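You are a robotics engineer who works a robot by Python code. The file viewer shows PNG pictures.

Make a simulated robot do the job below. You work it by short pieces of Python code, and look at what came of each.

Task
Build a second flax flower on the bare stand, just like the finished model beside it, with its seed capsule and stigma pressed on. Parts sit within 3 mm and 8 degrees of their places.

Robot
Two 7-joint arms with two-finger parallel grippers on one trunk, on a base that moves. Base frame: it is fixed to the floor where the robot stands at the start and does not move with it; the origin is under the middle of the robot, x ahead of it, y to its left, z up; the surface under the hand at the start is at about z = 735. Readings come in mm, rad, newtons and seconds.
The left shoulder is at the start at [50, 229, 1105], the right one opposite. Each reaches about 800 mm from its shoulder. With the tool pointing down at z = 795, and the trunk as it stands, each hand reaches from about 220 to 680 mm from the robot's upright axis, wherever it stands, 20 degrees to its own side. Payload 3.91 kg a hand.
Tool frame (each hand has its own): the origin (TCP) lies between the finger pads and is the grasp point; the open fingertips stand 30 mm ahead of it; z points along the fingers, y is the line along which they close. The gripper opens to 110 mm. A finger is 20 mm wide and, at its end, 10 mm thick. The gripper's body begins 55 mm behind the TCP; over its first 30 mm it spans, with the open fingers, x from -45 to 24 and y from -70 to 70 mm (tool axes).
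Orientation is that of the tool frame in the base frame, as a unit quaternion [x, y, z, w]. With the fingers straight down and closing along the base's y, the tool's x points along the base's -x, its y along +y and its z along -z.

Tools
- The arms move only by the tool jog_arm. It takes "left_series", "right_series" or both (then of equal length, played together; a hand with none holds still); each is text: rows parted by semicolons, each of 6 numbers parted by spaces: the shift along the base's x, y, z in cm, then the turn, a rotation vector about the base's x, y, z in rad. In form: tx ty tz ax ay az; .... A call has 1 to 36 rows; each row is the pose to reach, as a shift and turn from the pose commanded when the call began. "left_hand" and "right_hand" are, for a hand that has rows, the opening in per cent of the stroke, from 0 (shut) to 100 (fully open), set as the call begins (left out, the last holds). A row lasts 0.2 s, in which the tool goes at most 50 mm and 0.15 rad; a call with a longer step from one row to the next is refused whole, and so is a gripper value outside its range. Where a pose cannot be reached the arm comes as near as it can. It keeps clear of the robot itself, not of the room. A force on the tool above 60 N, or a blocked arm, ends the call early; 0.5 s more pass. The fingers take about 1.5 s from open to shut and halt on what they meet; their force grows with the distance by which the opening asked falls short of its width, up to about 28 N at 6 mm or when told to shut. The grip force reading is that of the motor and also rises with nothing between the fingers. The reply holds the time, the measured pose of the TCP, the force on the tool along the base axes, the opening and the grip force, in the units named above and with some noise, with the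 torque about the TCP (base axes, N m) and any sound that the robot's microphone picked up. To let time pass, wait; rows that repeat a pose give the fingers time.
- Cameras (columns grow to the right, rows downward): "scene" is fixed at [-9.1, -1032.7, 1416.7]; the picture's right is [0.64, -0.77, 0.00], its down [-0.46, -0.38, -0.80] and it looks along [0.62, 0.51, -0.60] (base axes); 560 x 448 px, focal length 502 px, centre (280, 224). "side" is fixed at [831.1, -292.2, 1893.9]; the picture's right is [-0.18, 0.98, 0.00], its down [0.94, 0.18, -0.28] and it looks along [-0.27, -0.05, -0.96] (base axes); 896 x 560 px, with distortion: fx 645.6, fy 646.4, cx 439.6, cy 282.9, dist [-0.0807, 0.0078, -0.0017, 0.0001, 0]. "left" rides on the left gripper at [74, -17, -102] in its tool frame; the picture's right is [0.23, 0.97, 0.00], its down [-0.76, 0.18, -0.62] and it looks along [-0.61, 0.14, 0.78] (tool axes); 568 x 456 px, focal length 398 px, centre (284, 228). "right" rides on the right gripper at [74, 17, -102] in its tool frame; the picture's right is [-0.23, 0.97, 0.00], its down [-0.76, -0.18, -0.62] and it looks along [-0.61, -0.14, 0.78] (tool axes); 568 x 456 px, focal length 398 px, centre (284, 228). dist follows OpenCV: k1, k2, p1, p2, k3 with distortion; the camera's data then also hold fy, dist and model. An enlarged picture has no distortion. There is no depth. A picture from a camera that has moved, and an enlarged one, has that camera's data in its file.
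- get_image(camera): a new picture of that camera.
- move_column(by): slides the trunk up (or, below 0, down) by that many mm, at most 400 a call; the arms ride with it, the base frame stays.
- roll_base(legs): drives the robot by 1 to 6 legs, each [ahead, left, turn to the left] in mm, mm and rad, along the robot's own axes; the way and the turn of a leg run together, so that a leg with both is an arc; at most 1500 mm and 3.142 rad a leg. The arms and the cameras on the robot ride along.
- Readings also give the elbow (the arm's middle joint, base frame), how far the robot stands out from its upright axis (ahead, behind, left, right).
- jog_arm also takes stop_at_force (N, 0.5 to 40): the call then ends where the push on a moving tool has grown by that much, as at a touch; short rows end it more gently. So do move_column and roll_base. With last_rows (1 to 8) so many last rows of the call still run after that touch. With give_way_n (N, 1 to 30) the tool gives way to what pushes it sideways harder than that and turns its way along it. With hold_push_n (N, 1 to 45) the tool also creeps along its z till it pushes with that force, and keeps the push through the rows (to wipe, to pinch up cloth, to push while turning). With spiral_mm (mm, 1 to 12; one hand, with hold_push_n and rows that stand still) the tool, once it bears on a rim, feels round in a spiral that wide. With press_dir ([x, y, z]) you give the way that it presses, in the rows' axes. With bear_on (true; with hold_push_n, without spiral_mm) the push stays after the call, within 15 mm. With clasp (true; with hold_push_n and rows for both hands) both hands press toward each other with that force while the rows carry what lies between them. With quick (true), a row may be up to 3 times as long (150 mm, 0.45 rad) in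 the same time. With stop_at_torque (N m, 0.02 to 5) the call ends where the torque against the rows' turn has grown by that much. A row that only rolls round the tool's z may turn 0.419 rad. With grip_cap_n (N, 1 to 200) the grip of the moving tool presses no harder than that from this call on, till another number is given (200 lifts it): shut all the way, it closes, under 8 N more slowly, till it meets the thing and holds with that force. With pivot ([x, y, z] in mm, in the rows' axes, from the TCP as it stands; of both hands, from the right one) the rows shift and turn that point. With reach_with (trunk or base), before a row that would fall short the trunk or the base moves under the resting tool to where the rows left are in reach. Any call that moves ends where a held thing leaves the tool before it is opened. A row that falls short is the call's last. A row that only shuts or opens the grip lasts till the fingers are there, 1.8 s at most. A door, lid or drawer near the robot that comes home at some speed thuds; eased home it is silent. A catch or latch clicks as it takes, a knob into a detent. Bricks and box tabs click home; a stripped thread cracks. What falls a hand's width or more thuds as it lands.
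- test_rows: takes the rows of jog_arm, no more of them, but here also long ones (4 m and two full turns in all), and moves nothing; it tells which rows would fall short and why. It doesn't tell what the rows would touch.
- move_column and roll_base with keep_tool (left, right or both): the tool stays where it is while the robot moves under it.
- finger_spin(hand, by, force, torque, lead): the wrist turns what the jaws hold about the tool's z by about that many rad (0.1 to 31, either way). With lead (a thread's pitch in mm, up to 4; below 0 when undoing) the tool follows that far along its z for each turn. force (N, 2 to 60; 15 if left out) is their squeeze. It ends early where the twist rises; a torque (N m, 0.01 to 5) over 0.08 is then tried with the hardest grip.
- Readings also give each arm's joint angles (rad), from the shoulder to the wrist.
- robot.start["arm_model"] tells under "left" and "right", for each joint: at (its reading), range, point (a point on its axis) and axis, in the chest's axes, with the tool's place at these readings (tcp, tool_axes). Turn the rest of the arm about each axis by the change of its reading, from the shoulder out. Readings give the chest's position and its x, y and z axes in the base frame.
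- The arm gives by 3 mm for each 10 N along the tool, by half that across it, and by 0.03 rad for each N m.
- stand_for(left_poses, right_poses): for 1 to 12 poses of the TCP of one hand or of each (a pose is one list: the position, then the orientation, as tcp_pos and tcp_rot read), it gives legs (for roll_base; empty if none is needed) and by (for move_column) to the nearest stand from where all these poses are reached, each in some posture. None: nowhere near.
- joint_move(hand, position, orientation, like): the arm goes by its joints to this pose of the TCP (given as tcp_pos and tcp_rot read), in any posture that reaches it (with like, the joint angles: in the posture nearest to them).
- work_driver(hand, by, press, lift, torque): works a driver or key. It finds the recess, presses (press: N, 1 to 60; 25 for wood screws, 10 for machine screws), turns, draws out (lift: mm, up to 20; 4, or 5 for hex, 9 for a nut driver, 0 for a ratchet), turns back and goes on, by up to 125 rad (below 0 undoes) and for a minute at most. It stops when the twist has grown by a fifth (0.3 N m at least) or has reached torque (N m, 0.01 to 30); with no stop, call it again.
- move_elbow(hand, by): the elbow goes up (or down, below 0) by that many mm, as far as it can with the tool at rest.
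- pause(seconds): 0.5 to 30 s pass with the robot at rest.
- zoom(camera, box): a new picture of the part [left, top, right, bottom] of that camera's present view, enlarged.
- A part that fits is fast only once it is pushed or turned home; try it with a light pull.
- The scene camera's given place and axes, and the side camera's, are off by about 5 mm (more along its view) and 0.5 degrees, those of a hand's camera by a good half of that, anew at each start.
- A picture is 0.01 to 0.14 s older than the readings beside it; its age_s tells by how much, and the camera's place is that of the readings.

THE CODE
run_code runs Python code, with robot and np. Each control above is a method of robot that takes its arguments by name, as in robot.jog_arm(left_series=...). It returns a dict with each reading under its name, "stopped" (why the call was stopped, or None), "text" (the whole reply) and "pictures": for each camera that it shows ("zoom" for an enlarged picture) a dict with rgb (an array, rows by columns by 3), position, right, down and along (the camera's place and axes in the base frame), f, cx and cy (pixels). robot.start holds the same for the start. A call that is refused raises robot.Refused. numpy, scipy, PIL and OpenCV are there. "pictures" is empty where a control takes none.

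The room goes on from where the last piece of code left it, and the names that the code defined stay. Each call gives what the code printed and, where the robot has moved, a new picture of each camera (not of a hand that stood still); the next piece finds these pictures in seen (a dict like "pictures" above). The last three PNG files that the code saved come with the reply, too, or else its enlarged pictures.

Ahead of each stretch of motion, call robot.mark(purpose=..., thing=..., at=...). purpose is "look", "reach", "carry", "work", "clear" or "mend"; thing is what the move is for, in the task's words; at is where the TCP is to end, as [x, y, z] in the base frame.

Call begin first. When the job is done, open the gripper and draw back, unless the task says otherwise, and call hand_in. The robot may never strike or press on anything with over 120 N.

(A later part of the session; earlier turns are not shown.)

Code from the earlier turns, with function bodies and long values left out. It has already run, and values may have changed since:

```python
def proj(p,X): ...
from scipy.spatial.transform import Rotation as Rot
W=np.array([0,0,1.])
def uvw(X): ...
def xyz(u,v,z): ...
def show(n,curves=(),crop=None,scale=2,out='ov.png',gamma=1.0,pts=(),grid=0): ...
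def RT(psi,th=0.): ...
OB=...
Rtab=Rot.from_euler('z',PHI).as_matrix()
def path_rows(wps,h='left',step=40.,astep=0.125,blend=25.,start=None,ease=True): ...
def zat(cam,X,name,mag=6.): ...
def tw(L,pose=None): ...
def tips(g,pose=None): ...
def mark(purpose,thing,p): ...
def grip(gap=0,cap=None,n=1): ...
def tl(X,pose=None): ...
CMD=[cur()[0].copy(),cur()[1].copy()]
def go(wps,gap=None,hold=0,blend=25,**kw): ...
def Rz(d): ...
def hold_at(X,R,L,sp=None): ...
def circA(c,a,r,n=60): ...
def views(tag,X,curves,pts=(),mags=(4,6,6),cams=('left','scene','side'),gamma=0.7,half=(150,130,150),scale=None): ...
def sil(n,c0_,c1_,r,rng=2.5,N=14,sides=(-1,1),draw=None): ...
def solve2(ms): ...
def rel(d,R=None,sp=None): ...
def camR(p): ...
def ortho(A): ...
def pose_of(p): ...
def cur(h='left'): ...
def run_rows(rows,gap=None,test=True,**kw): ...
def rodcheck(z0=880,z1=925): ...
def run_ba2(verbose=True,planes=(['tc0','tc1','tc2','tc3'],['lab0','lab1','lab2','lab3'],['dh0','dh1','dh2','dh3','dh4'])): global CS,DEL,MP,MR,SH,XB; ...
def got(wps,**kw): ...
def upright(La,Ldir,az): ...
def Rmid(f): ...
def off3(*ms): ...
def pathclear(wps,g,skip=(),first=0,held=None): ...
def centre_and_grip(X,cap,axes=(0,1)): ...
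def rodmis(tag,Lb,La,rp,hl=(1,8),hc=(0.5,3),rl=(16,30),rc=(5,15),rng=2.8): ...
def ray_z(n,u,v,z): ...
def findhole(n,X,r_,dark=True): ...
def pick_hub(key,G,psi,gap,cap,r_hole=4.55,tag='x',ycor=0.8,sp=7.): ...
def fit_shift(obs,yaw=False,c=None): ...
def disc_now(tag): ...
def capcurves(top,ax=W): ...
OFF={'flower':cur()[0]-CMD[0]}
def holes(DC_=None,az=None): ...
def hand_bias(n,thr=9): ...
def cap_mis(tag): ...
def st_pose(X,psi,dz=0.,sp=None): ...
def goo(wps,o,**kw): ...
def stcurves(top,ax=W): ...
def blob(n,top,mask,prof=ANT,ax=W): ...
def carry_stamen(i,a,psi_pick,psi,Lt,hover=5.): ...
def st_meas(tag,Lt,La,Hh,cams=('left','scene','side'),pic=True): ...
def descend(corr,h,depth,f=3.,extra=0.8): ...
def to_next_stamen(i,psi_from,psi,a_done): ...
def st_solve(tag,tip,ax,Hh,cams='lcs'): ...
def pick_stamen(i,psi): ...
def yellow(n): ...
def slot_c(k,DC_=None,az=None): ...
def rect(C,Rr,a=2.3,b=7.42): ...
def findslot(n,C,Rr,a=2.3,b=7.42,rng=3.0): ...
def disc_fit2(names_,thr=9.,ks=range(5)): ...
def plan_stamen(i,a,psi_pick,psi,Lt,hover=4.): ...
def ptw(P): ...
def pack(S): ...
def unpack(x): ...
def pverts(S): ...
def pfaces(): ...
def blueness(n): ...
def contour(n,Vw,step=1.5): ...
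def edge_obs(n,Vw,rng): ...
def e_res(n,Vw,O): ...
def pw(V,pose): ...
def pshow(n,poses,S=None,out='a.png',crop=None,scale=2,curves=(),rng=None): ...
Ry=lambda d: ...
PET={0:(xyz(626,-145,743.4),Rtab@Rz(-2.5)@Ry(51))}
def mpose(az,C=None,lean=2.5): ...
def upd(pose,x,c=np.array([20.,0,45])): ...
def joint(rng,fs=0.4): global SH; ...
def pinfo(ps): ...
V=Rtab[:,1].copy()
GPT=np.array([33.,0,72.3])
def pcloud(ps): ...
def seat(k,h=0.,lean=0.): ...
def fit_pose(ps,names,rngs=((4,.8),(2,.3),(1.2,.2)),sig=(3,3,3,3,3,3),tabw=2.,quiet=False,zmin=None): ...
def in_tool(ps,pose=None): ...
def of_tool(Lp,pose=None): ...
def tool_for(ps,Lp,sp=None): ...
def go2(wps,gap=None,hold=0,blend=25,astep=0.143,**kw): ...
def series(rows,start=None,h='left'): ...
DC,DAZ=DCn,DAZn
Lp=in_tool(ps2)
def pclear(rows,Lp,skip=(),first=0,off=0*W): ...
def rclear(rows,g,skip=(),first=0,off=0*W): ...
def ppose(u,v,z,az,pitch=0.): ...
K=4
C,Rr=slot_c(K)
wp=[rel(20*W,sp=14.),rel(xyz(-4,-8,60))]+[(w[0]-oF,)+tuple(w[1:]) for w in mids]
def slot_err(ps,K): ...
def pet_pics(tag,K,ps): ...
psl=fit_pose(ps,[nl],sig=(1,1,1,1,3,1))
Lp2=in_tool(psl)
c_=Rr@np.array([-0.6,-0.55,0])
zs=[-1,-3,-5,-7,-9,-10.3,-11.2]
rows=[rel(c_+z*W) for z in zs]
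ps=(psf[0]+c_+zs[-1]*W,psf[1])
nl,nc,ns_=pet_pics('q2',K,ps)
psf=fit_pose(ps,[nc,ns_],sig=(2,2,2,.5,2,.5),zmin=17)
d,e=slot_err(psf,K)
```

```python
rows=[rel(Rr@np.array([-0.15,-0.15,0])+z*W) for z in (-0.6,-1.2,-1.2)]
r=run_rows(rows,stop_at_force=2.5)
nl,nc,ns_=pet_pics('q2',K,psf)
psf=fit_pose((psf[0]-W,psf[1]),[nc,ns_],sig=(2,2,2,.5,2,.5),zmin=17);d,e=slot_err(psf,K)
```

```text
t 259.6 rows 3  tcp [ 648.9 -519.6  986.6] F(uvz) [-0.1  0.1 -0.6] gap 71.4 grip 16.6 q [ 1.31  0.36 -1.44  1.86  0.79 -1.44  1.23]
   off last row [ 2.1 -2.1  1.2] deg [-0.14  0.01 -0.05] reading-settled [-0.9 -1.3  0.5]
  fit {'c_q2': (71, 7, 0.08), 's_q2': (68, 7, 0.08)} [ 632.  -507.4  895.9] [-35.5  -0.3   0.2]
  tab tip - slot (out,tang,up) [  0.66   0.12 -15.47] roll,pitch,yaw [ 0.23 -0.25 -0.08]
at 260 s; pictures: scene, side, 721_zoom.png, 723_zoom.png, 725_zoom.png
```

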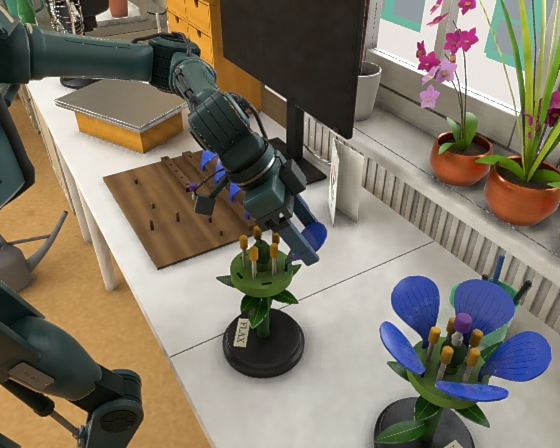

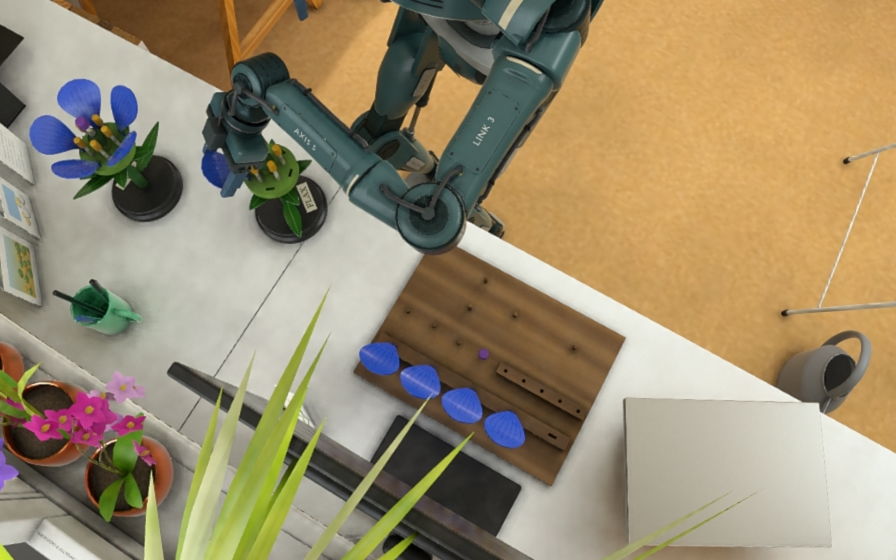

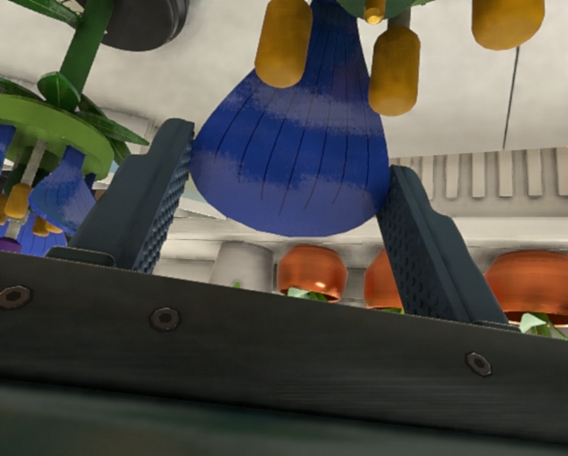

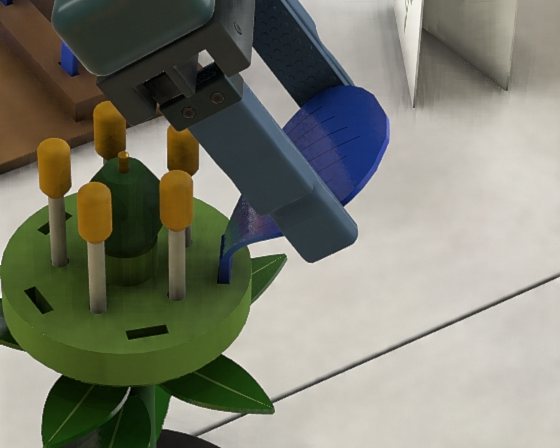

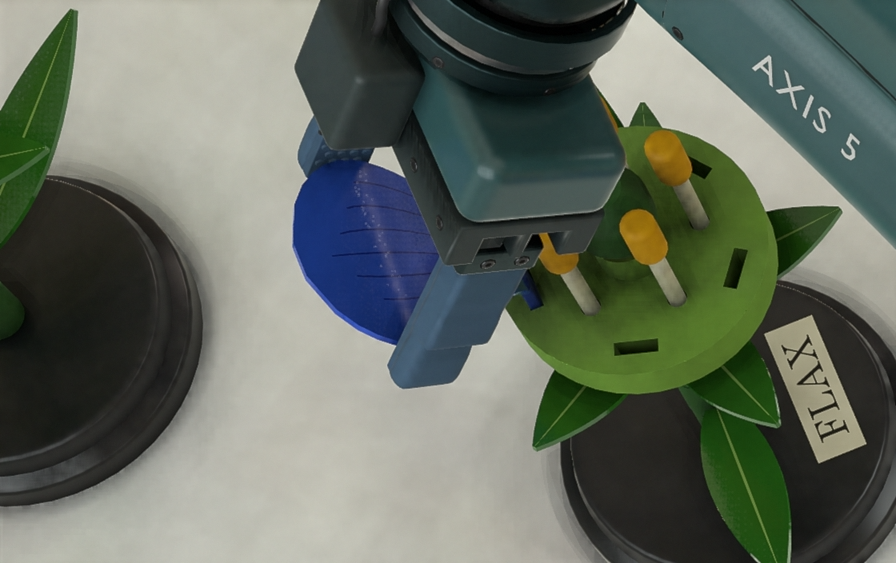

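```python
RPT=np.diag([-1.,1,-1])   # tool axes in the petal frame
def ptool(ps,rf,yp,dz=0.,g=76.,sp=None):
    """tool parallel to the tab; the +y finger's pad at yp, its front edge at rf"""
    w=(pw(np.array([rf-10,yp-g/2,72.3+16+dz]),ps),ps[1]@RPT);return w if sp is None else w+(sp,)
def flat(ps):
    e=Rot.from_matrix(Rtab.T@ps[1]).as_euler('ZYX',degrees=True);return (ps[0],Rtab@Ry(e[1]))
mark('clear','petal',CMD[0]-30*CMD[1][:,2])
r=grip(80)
OB['fp4']=pcloud(seat(4,-0.5,4.))
i=1;hov=ptool(flat(PET[i]),22,35,30,sp=25.)
oT=xyz(1.2,-1.5,0.3)
wp=[rel(-24*CMD[1][:,2],sp=14.),rel(-34*CMD[1][:,2]+30*W),(xyz(690,-330,1010),RT(-18,12)),(xyz(742,-200,905),RT(0,-5)),(hov[0]-oT,)+hov[1:]]
rows=path_rows(wp,start=CMD);print(len(rows),rclear(rows,80,('tray',),2,OFF['flower']))
mark('reach','petal',ptool(flat(PET[i]),43,32.6)[0])
r=go(wp,hold=1)
nl,nc,ns_=pet_pics('q3',4,psf)
FP={4:fit_pose(seat(4,-0.5,3.),[nc,ns_],sig=(2,2,2,2,3,2),zmin=17)};slot_err(FP[4],4)
pshow(nc,[FP[4]],out='a.png',scale=1.5)
zat('left',tw([10,10,50]),'l_p0',1.15)
a=fit_pose(PET[i],['l_p0'],sig=(2,2,2,.3,.3,.3),zmin=15);b=fit_pose(PET[i+1],['l_p0'],sig=(2,2,2,.3,.3,.3),zmin=15)
print('seen - mapped',uvw(pw(GPT,a)-pw(GPT,PET[i])),uvw(pw(GPT,b)-pw(GPT,PET[i+1])),'in tool',tl(pw(GPT,a)).round(1),tl(pw(GPT,b)).round(1))
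pshow('l_p0',[a,b],curves=tips(r['left_finger_gap']),out='b.png')
```

```text
t 260.2 stopped None tcp [ 648.  -521.   987.1] F [0.2, 0.3, 0.4] gap 80.2 grip 0.2 q [ 1.31  0.36 -1.44  1.86  0.79 -1.44  1.23]
16 [(17.6, 15, 'P1', 'tip'), (17.9, 15, 'P2', 'tip'), (35.3, 5, 'fst0', 'tip'), (35.6, 2, 'fp4', 'tip')]
t 263.8 rows 17  tcp [ 759.6 -179.6  857.3] F(uvz) [ 0.9 -1.2 -0.2] gap 80.2 grip 0.1 q [ 1.09  0.97 -1.33  1.45  1.38 -1.45  0.81]
   off last row [ 2.6 -2.4 -1.2] deg [ 0.18 -0.12 -0.  ] reading-settled [-1.   0.4  0.4]
  fit {'c_q3': (124, 5, 0.07), 's_q3': (148, 10, 0.07)} [ 630.9 -507.5  895.8] [-35.6   3.3  -0.1]
  tab tip - slot (out,tang,up) [ -0.16  -0.62 -15.54] roll,pitch,yaw [-0.13  3.33 -0.16]
  fit {'l_p0': (156, 14, 0.04)} [ 735.5 -177.1  741.5] [0.1 5.2 0.1]
  fit {'l_p0': (116, 17, 0.08)} [735.5 -98.3 742.7] [-0.2  5.1 -0.9]
seen - mapped [-0.1 -1.2 -0.7] [-0.3 -1.5  0.6] in tool [-19.3   2.3  45.3] [-19.1  82.   44.3]
at 264 s; pictures: scene, left, side, a.png, b.png
```

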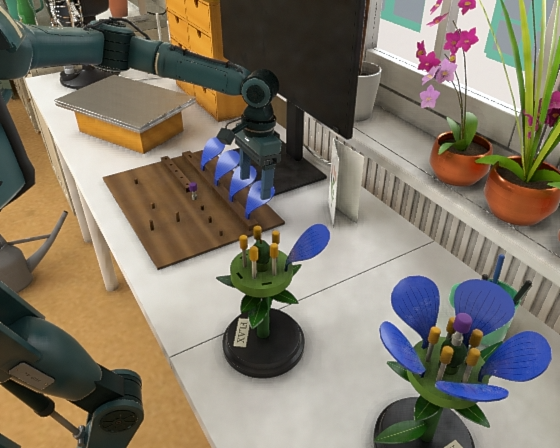

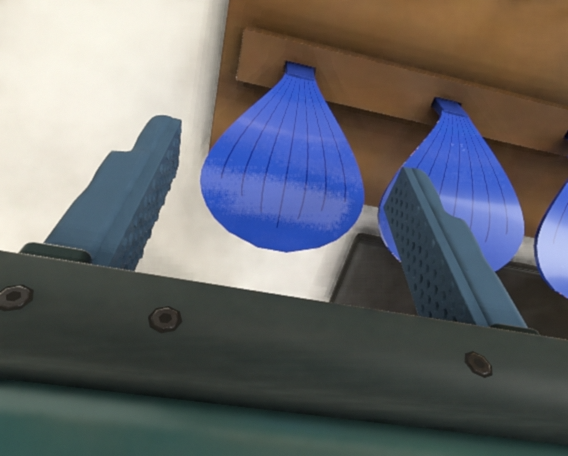

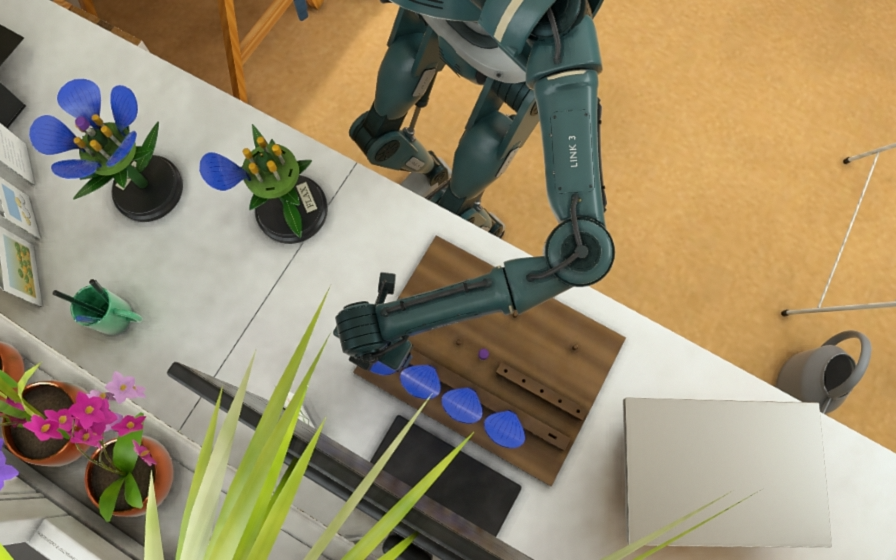

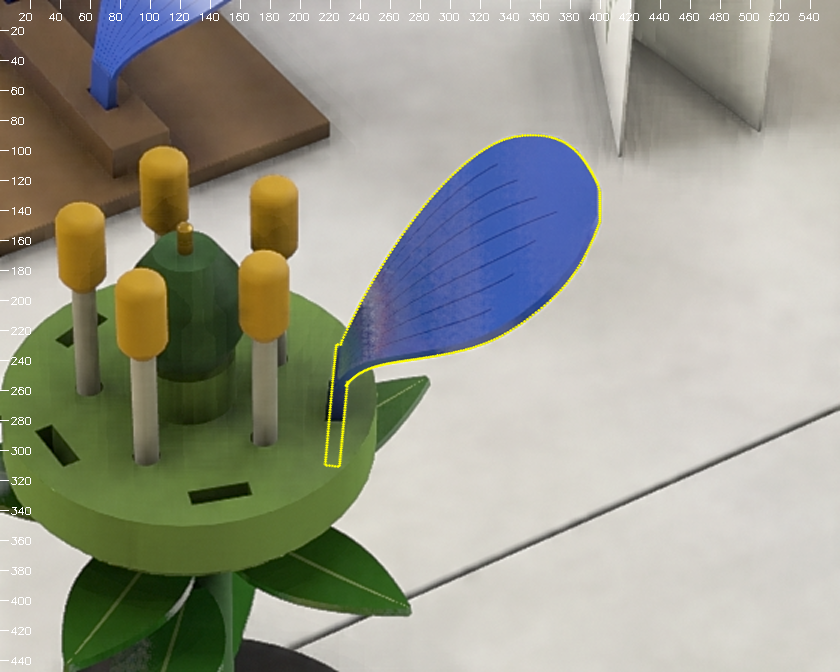

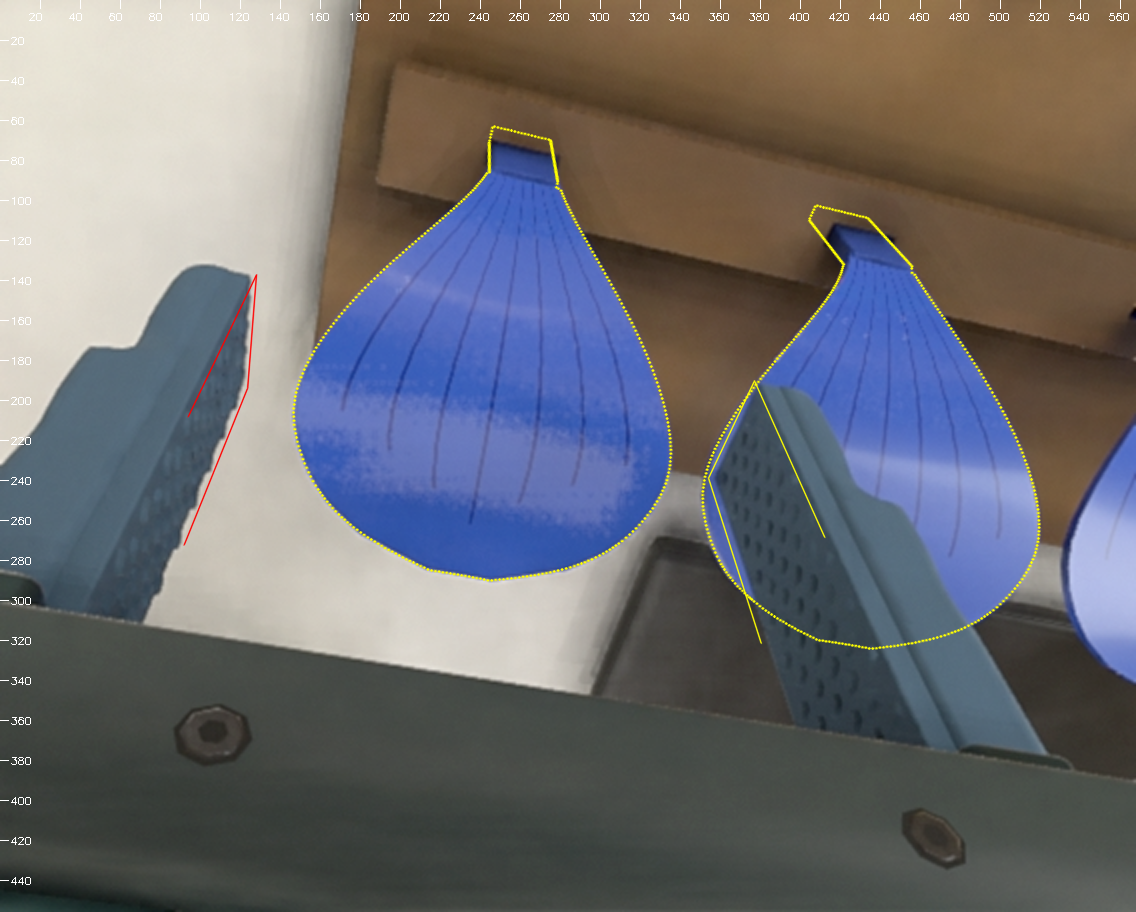

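```python
def nudge(a,b):
    A=flat(a);yn=((pw(GPT,b)-pw(GPT,A))@A[1])[1]-36.1   # the neighbour's edge
    print('neighbour edge at y',round(yn,1))
    wp=[ptool(A,22,35,0,sp=12.),ptool(A,23.5,28.8,0,sp=2.5)]
    r=got(wp,gap=76,blend=8,hold=1,stop_at_force=3)
    zat('left',tw([10,10,30]),'l_p1',1.1)
    g=(a[0]-0.6*V,a[1]@Rot.from_euler('x',3.5,degrees=True).as_matrix())
    a2=fit_pose(g,['l_p1'],sig=(2,2,1,3,1,3),zmin=15);b2=fit_pose(b,['l_p1'],sig=(2,2,2,.3,.3,.3),zmin=15)
    e=[tl(pw(GPT+[0,s*36.1,0],q)).round(1) for q,s in ((a2,-1),(a2,1),(b2,-1))];print('edges in tool: far, near, neighbour',*e)
    pshow('l_p1',[a2,b2],curves=tips(r['left_finger_gap']),out='b.png')
    return r,a2,b2,e
r,a2,b2,e=nudge(a,b)
```

```text
neighbour edge at y 43.6
t 265.9 rows 7  tcp [ 757.1 -184.9  828.8] F(uvz) [ 0.1 -0.2 -0.8] gap 76.3 grip 0.0 q [ 1.05  0.93 -1.34  1.41  1.36 -1.4   0.81]
   off last row [ 2.8 -1.  -0.7] deg [0.04 0.   0.  ] reading-settled [-1.6 -2.1  1. ]
  fit {'l_p1': (139, 15, 0.07)} [ 735.3 -175.1  741.8] [-0.1  6.1  3.4]
  fit {'l_p1': (79, 18, 0.05)} [736.4 -95.1 741.7] [-0.3  4.8 -0.2]
edges in tool: far, near, neighbour [-20.3 -30.5  19.1] [-20.5  41.5  14.6] [-19.6  53.8  15.8]
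at 266 s; pictures: scene, left, side, b.png
```

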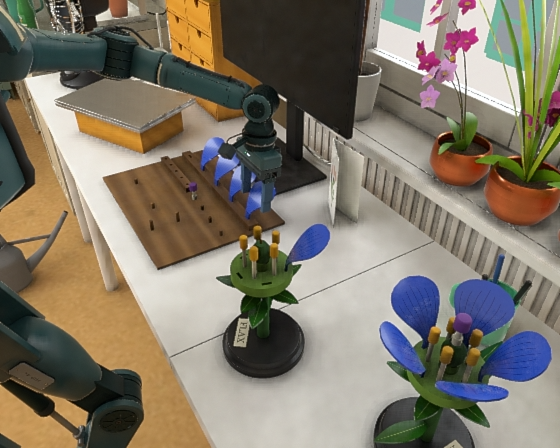

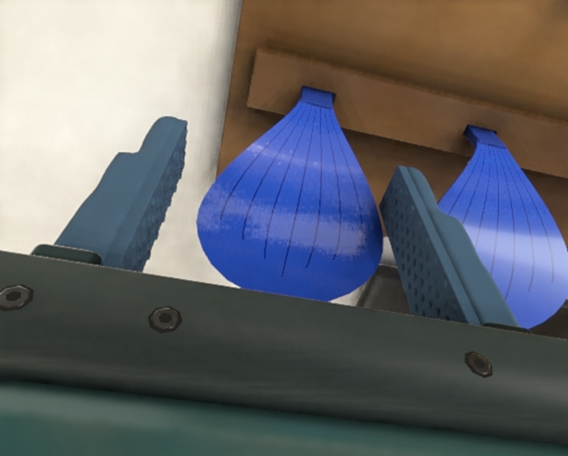

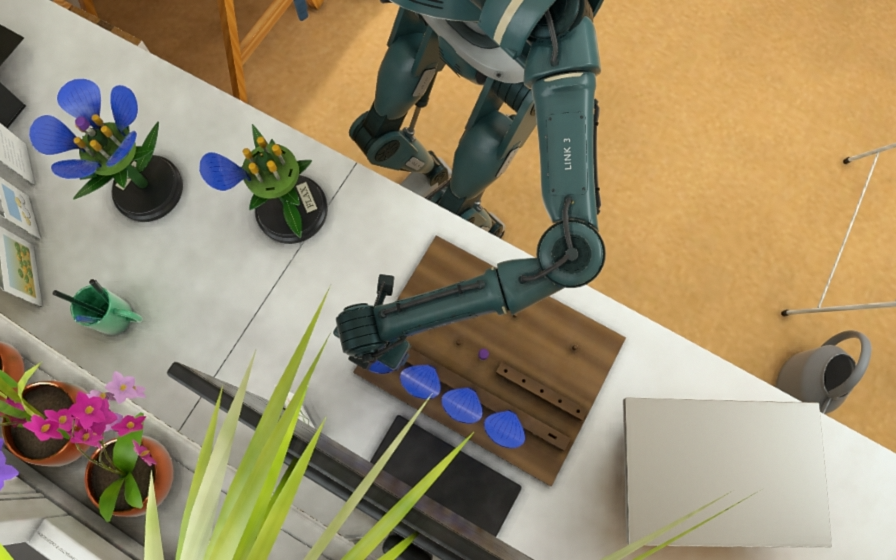

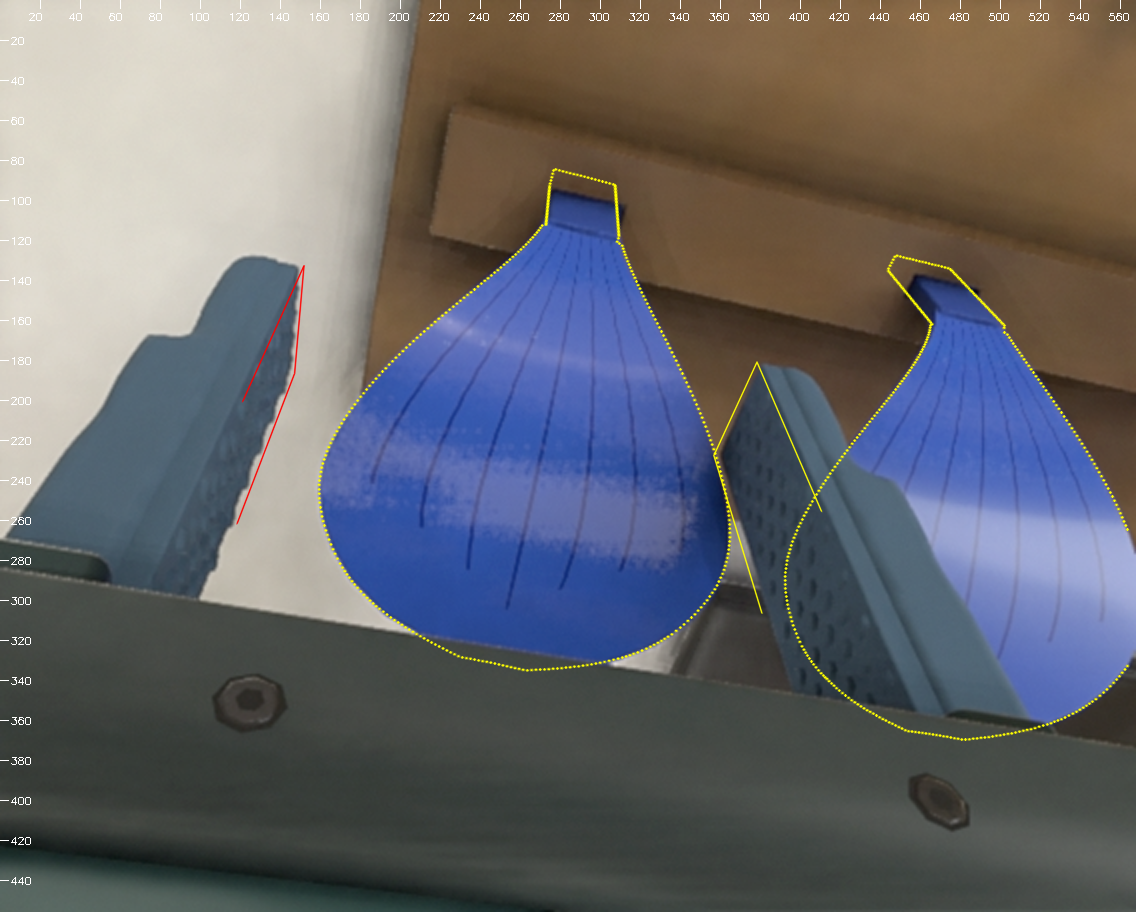

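```python
def slide_grip(r,a2,b2,e):
    g=r['left_finger_gap'];p,R=cur();yp=(e[1][1]+e[2][1]-10)/2;dy=yp-g/2;dx=-(e[0][0]+e[1][0])/2-1.
    print('dy %.1f dx %.1f room each side %.1f'%(dy,dx,yp-e[1][1]))
    rows=[rel(R@np.array([-x,y,0])) for x,y in ((1.5,dy*.45),(4,dy*.85),(8,dy),(13,dy),(dx-1,dy),(dx,dy))]
    r=run_rows(rows+rows[-1:],stop_at_force=3)
    zat('left',tw([10,10,30]),'l_p2',1.1);a3=fit_pose(a2,['l_p2'],sig=(2,2,2,2,1,2),zmin=15);L=tl(pw(GPT,a3));print('grip point in tool',L.round(1))
    pshow('l_p2',[a3],curves=tips(r['left_finger_gap']),out='a.png',scale=1.5)
    if r['stopped'] or abs(L[0])>5: return r,a3
    r=run_rows([rel(R@np.array([0,np.clip(L[1],-1,0.8),0]))]*2,gap=0,grip_cap_n=18,test=False)
    if r['left_grasp_force']<10: r=grip(0)
    zat('left',tw([10,10,30]),'l_p3',1.1);a4=fit_pose(a3,['l_p3'],sig=(2,2,2,2,1,2),zmin=15);print('grip point in tool',tl(pw(GPT,a4)).round(1))
    pshow('l_p3',[a4],curves=tips(r['left_finger_gap']),out='b.png',scale=1.5)
    return r,a4
r,a4=slide_grip(r,a2,b2,e)
Lp=in_tool(a4);print(Lp[0].round(1),Rot.from_matrix(Lp[1]).as_euler('ZYX',degrees=True).round(1))
```

```text
dy 4.5 dx 19.4 room each side 1.1
t 267.6 rows 7  tcp [ 775.6 -181.1  829. ] F(uvz) [ 0.4 -0.4  0.7] gap 76.2 grip 0.0 q [ 1.06  0.89 -1.33  1.31  1.37 -1.4   0.74]
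   off last row [ 2.  -1.7  1.3] deg [-0.03 -0.06 -0.1 ] reading-settled [-0.  -0.9 -0. ]
  fit {'l_p2': (140, 12, 0.06)} [ 735.2 -175.   743.1] [0.3 5.5 3.9]
grip point in tool [-0.9  1.4 17.3]
t 268.4 rows 2  tcp [ 775.2 -180.2  827.7] F(uvz) [-1.6 -0.9  0.6] gap 70.8 grip 16.0 q [ 1.06  0.89 -1.32  1.31  1.37 -1.4   0.74]
   off last row [ 1.6 -1.6 -0. ] deg [-0.23  0.2  -0.02] reading-settled [-0.9 -1.4  1.4]
  fit {'l_p3': (131, 12, 0.04)} [ 734.2 -174.2  742. ] [0.5 5.7 5.1]
grip point in tool [-0.7 -0.  17.3]
[32.6  6.6 89.2] [ 179.5   -0.2 -174.5]
at 268 s; pictures: scene, left, side, a.png, b.png
```

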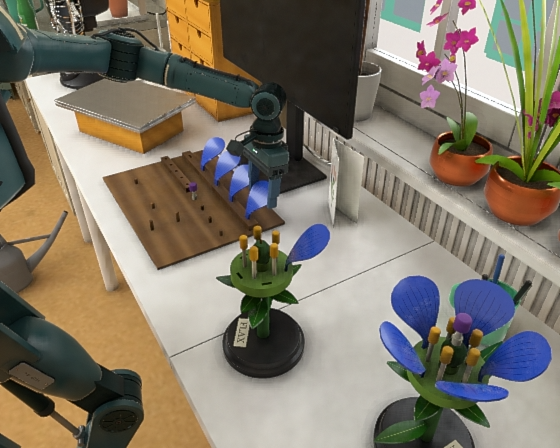

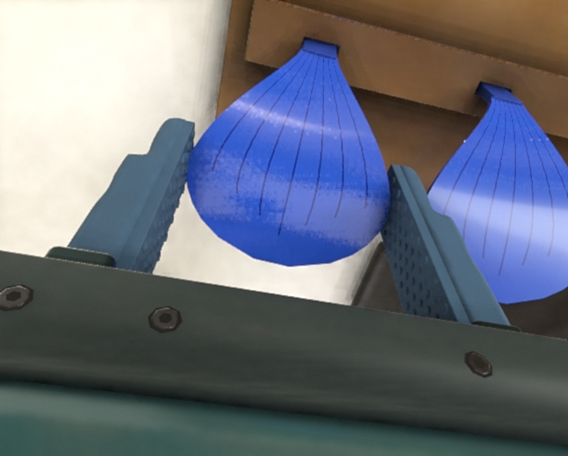

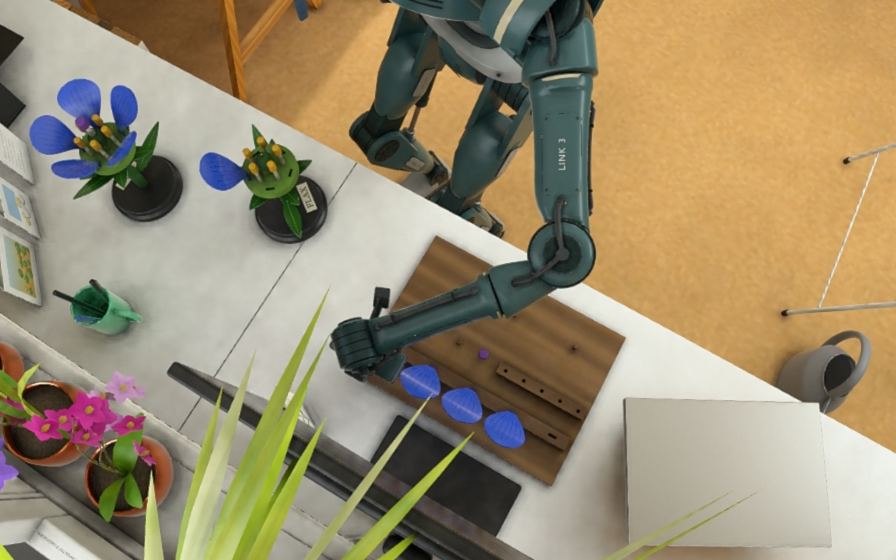

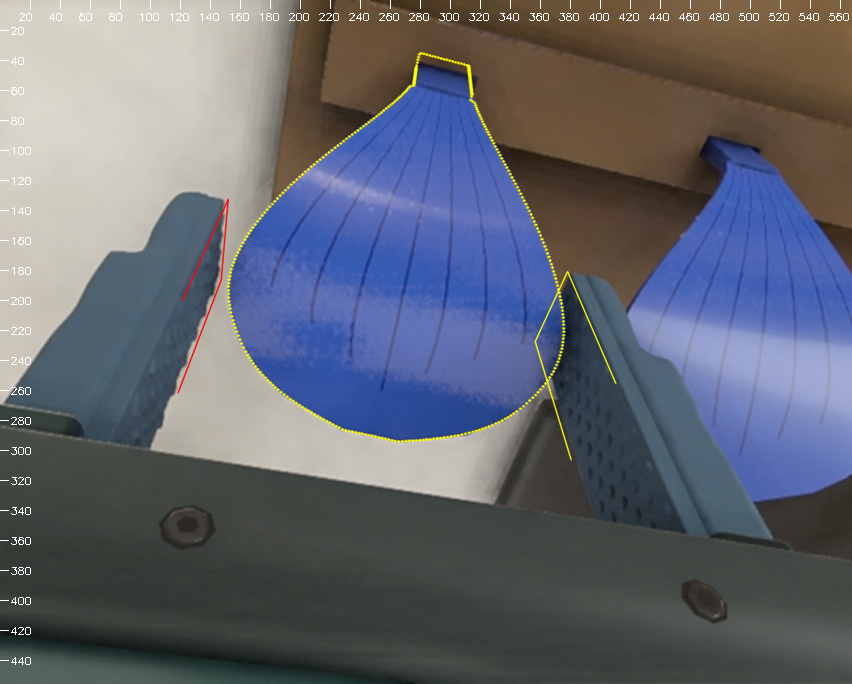

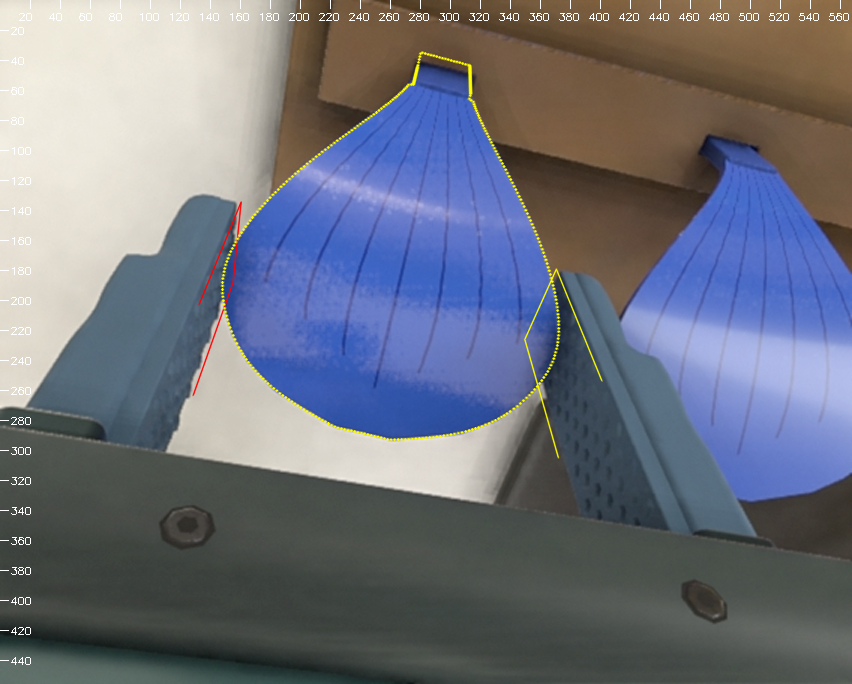

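```python
def slot_az(K): 
    a=DAZ+36+72*K;return a-360 if a>60 else a
def plan_petal(i,K,a4,Lp,mids,h=5.,oF=None):
    oF=OFF['flower'] if oF is None else oF
    C,Rr=slot_c(K);OB.pop('P%d'%i,None);ax=a4[1][:,2]
    m=[tool_for(ppose(*q),Lp) for q in mids]+[tool_for((C+Rr[:,0]*3+38*W,Rr),Lp),tool_for((C+20*W,Rr),Lp,20.),tool_for((C+h*W,Rr),Lp,14.)]
    wp=[rel(18*ax,sp=9.),rel(50*ax,sp=30.)]+[(w[0]-oF,)+tuple(w[1:]) for w in m]
    rows=path_rows(wp,start=CMD,astep=0.139);print(len(rows),pclear(rows,Lp,('tray','rack'),3,oF),rclear(rows,72,('tray',),5,oF))
    fin=[tool_for(seat(K,-0.6),Lp)];print('seated',rclear(fin,80))
    return wp,rows
def hover_meas(tag,K,Lp,pics=True):
    C,Rr=slot_c(K);ps=of_tool(Lp);M=pw(np.array([20.,0,38]),ps)
    zat('left',tw([15,0,25]),'l_'+tag,1.0);zat('left',C,'lz_'+tag,3.0);zat('scene',M,'c_'+tag,4.);zat('side',M,'s_'+tag,5.)
    psl=fit_pose(ps,['l_'+tag,'lz_'+tag],sig=(1,1,1,1,1,1));print(' hand:');slot_err(psl,K)
    psf=fit_pose(psl,['c_'+tag,'s_'+tag],sig=(2,2,2,.3,.3,.3));print(' fixed:');slot_err(psf,K)
    if pics:
        pshow('lz_'+tag,[psl],curves=[rect(C,Rr)],out='c.png',scale=2);pshow('c_'+tag,[psf],curves=[rect(C,Rr)],out='a.png',scale=1.6);pshow('s_'+tag,[psf],curves=[rect(C,Rr)],out='b.png',scale=1)
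    return psl,psf
zat('scene',DC+25*W,'c_a',5);zat('side',DC+25*W,'s_a',6);DC,DAZ=disc_fit2(['c_a','s_a'],ks=(0,1,2,3))
OB['fp4']=pcloud(FP[4])
K=0;wp,rows=plan_petal(1,K,a4,Lp,[(700,-290,880,14,2),(655,-425,958,33,0)])
mark('carry','petal into its slot',tool_for(seat(K),Lp)[0])
r=run_rows(rows+rows[-1:])
psl,psf=hover_meas('q0',K,Lp)
```

```text
c_a 2 [-0.   0.2] 10.5
   c_a 3 [-0.2 -0.1] 10.9
   s_a 0 [ 0.3 -0.3] 11.1
   s_a 1 [ 0.3 -0.1] 11.3
   s_a 3 [-0.1 -0.1] 9.5
5 disc centre [ 601.4 -485.8  911.3] az 0.18 res 0.09
15 [(4.9, 14, 'fdisc'), (10.9, 13, 'fst1'), (11.0, 13, 'fst0'), (20.5, 13, 'fcap'), (26.7, 14, 'fp4')] [(17.7, 14, 'fp4', 'tip'), (38.1, 14, 'fst1', 'tip'), (40.7, 14, 'fst0', 'tip'), (60.9, 14, 'fcap', 'tip')]
seated [(5.7, 0, 'fp4', 'tip'), (39.8, 0, 'fst1', 'tip'), (40.5, 0, 'fst0', 'tip'), (46.5, 0, 'fdisc', 'tip')]
t 271.7 rows 16  tcp [ 656.7 -442.3 1005.4] F(uvz) [-0.   0.1 -0.2] gap 70.8 grip 16.0 q [ 1.36  0.44 -1.27  1.7   1.34 -1.72  2.17]
   off last row [ 2.5 -1.  -0.1] deg [-0.02 -0.    0.28] reading-settled [-1.3  0.   2.2]
  fit {'l_q0': (126, 11, 0.07), 'lz_q0': (55, 7, 0.07)} [ 632.5 -462.8  915.3] [35.6 -0.4 -0.9]
 hand:
  tab tip - slot (out,tang,up) [1.72 0.16 3.92] roll,pitch,yaw [-0.87 -0.35 -0.55]
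  fit {'c_q0': (116, 13, 0.09), 's_q0': (86, 8, 0.16)} [ 633.7 -462.3  916.9] [35.9 -1.6 -0.2]
 fixed:
  tab tip - slot (out,tang,up) [ 2.98 -0.1   5.59] roll,pitch,yaw [-0.24 -1.63 -0.27]
at 272 s; pictures: scene, left, side, c.png, a.png, b.png
```

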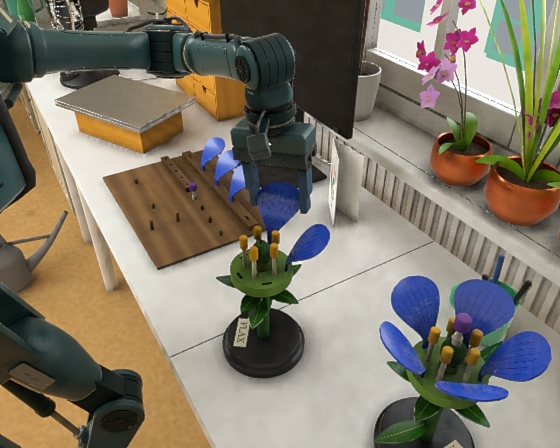

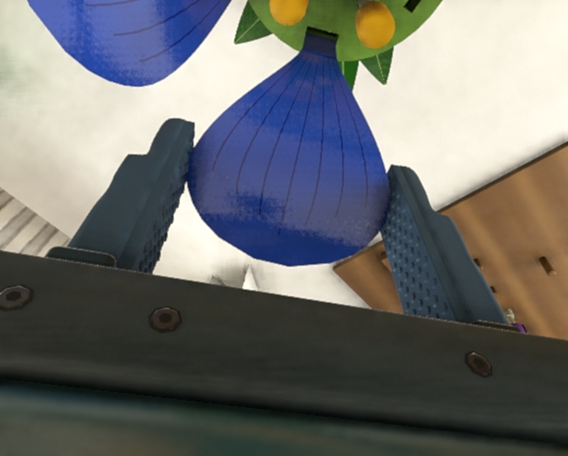

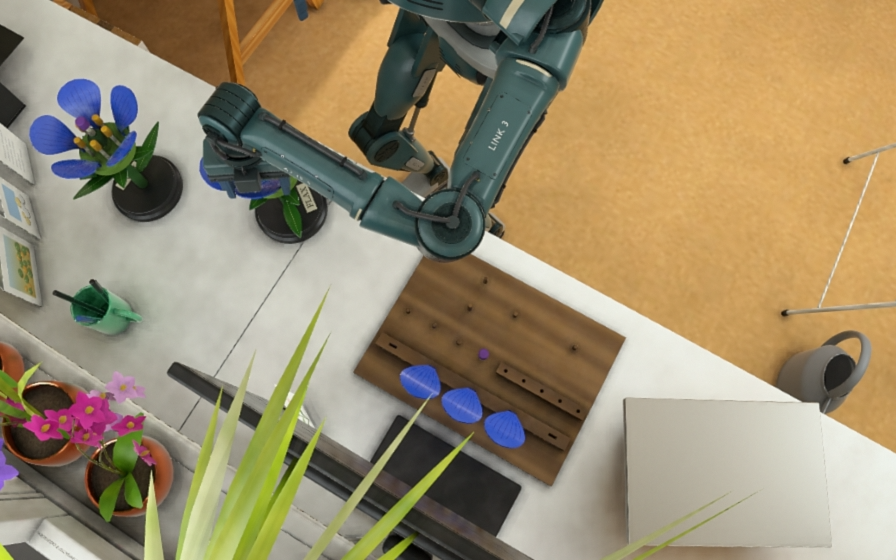

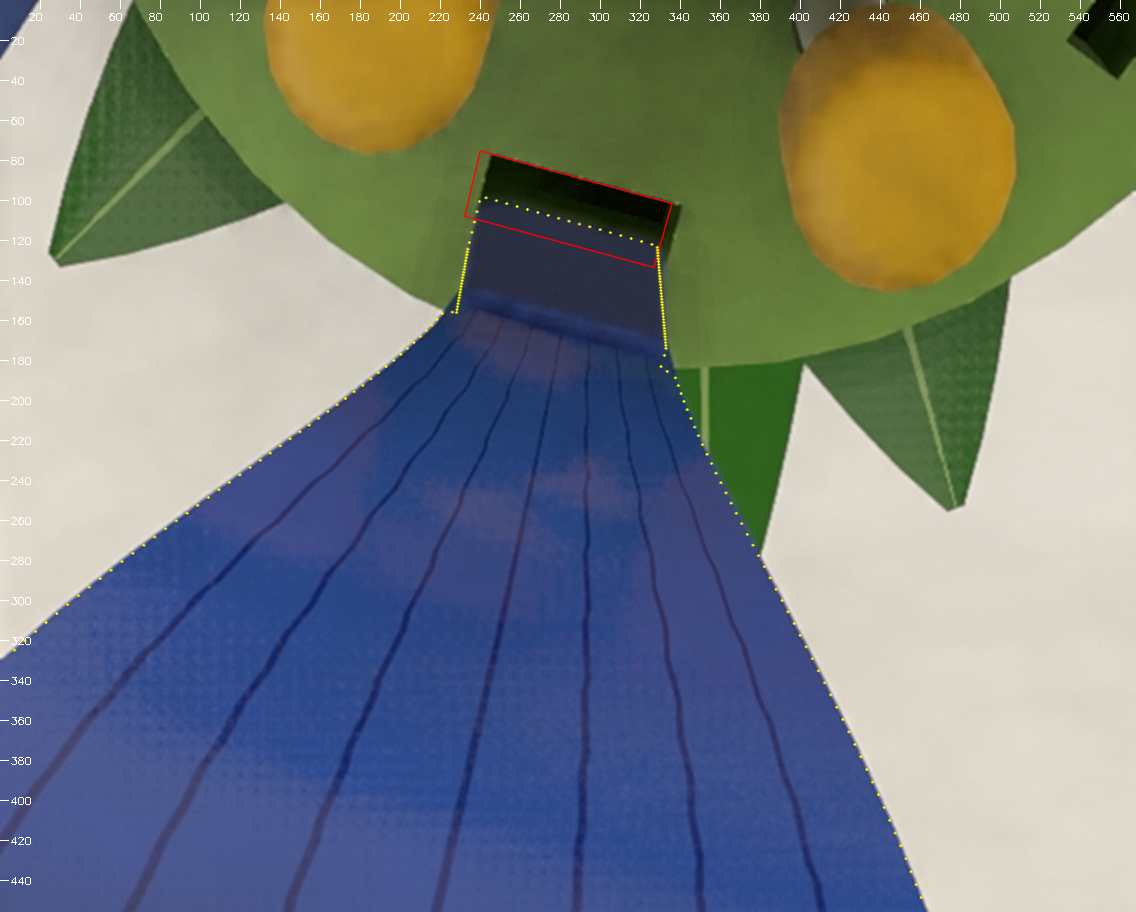

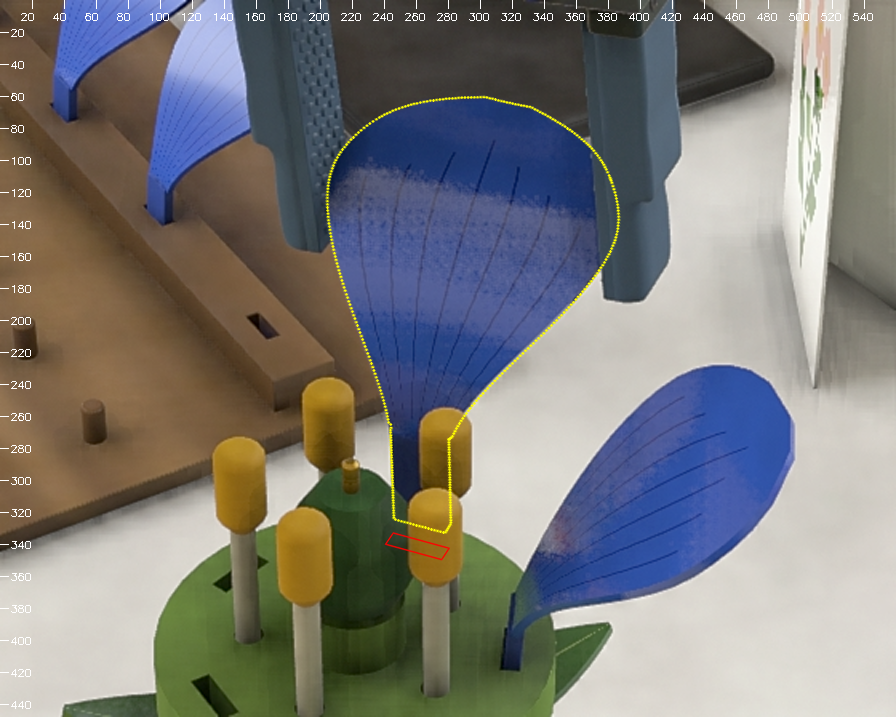

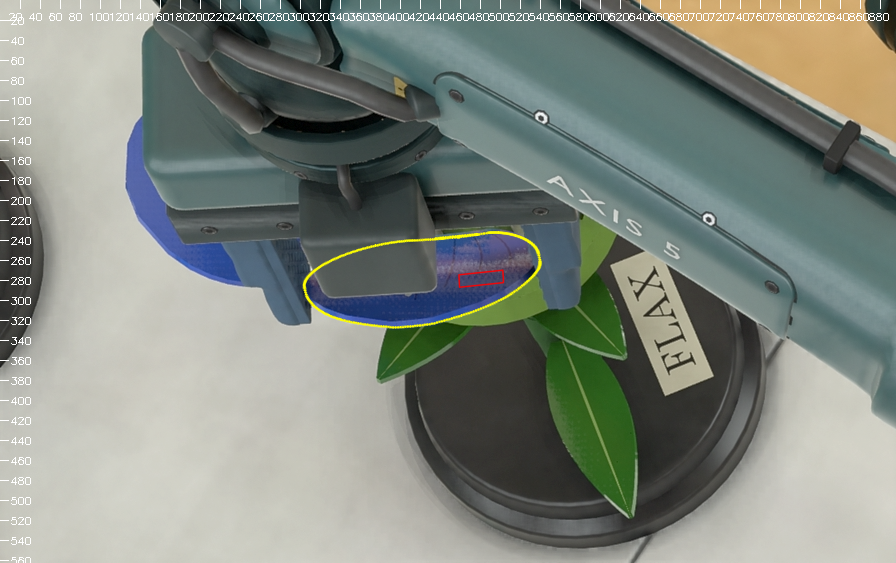

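```python
C,Rr=slot_c(K)
def tabedge(ps): return pw(np.array([[-1.8,-6.75,12],[-1.8,-6.75,0],[-1.8,6.75,0],[-1.8,6.75,12]]),ps)
zat('left',C,'lz_q0',5.0)
u,v=proj('lz_q0',C);cr=(int(u-120),int(v-80),int(u+120),int(v+110))
show('lz_q0',[rect(C,Rr),tabedge(psl),tabedge(psf)],crop=cr,scale=4,gamma=0.5,grid=10,out='a.png')
show('lz_q0',[],crop=cr,scale=4,gamma=0.5,grid=10,out='b.png')
```

```text
at 272 s; pictures: a.png, b.png
```

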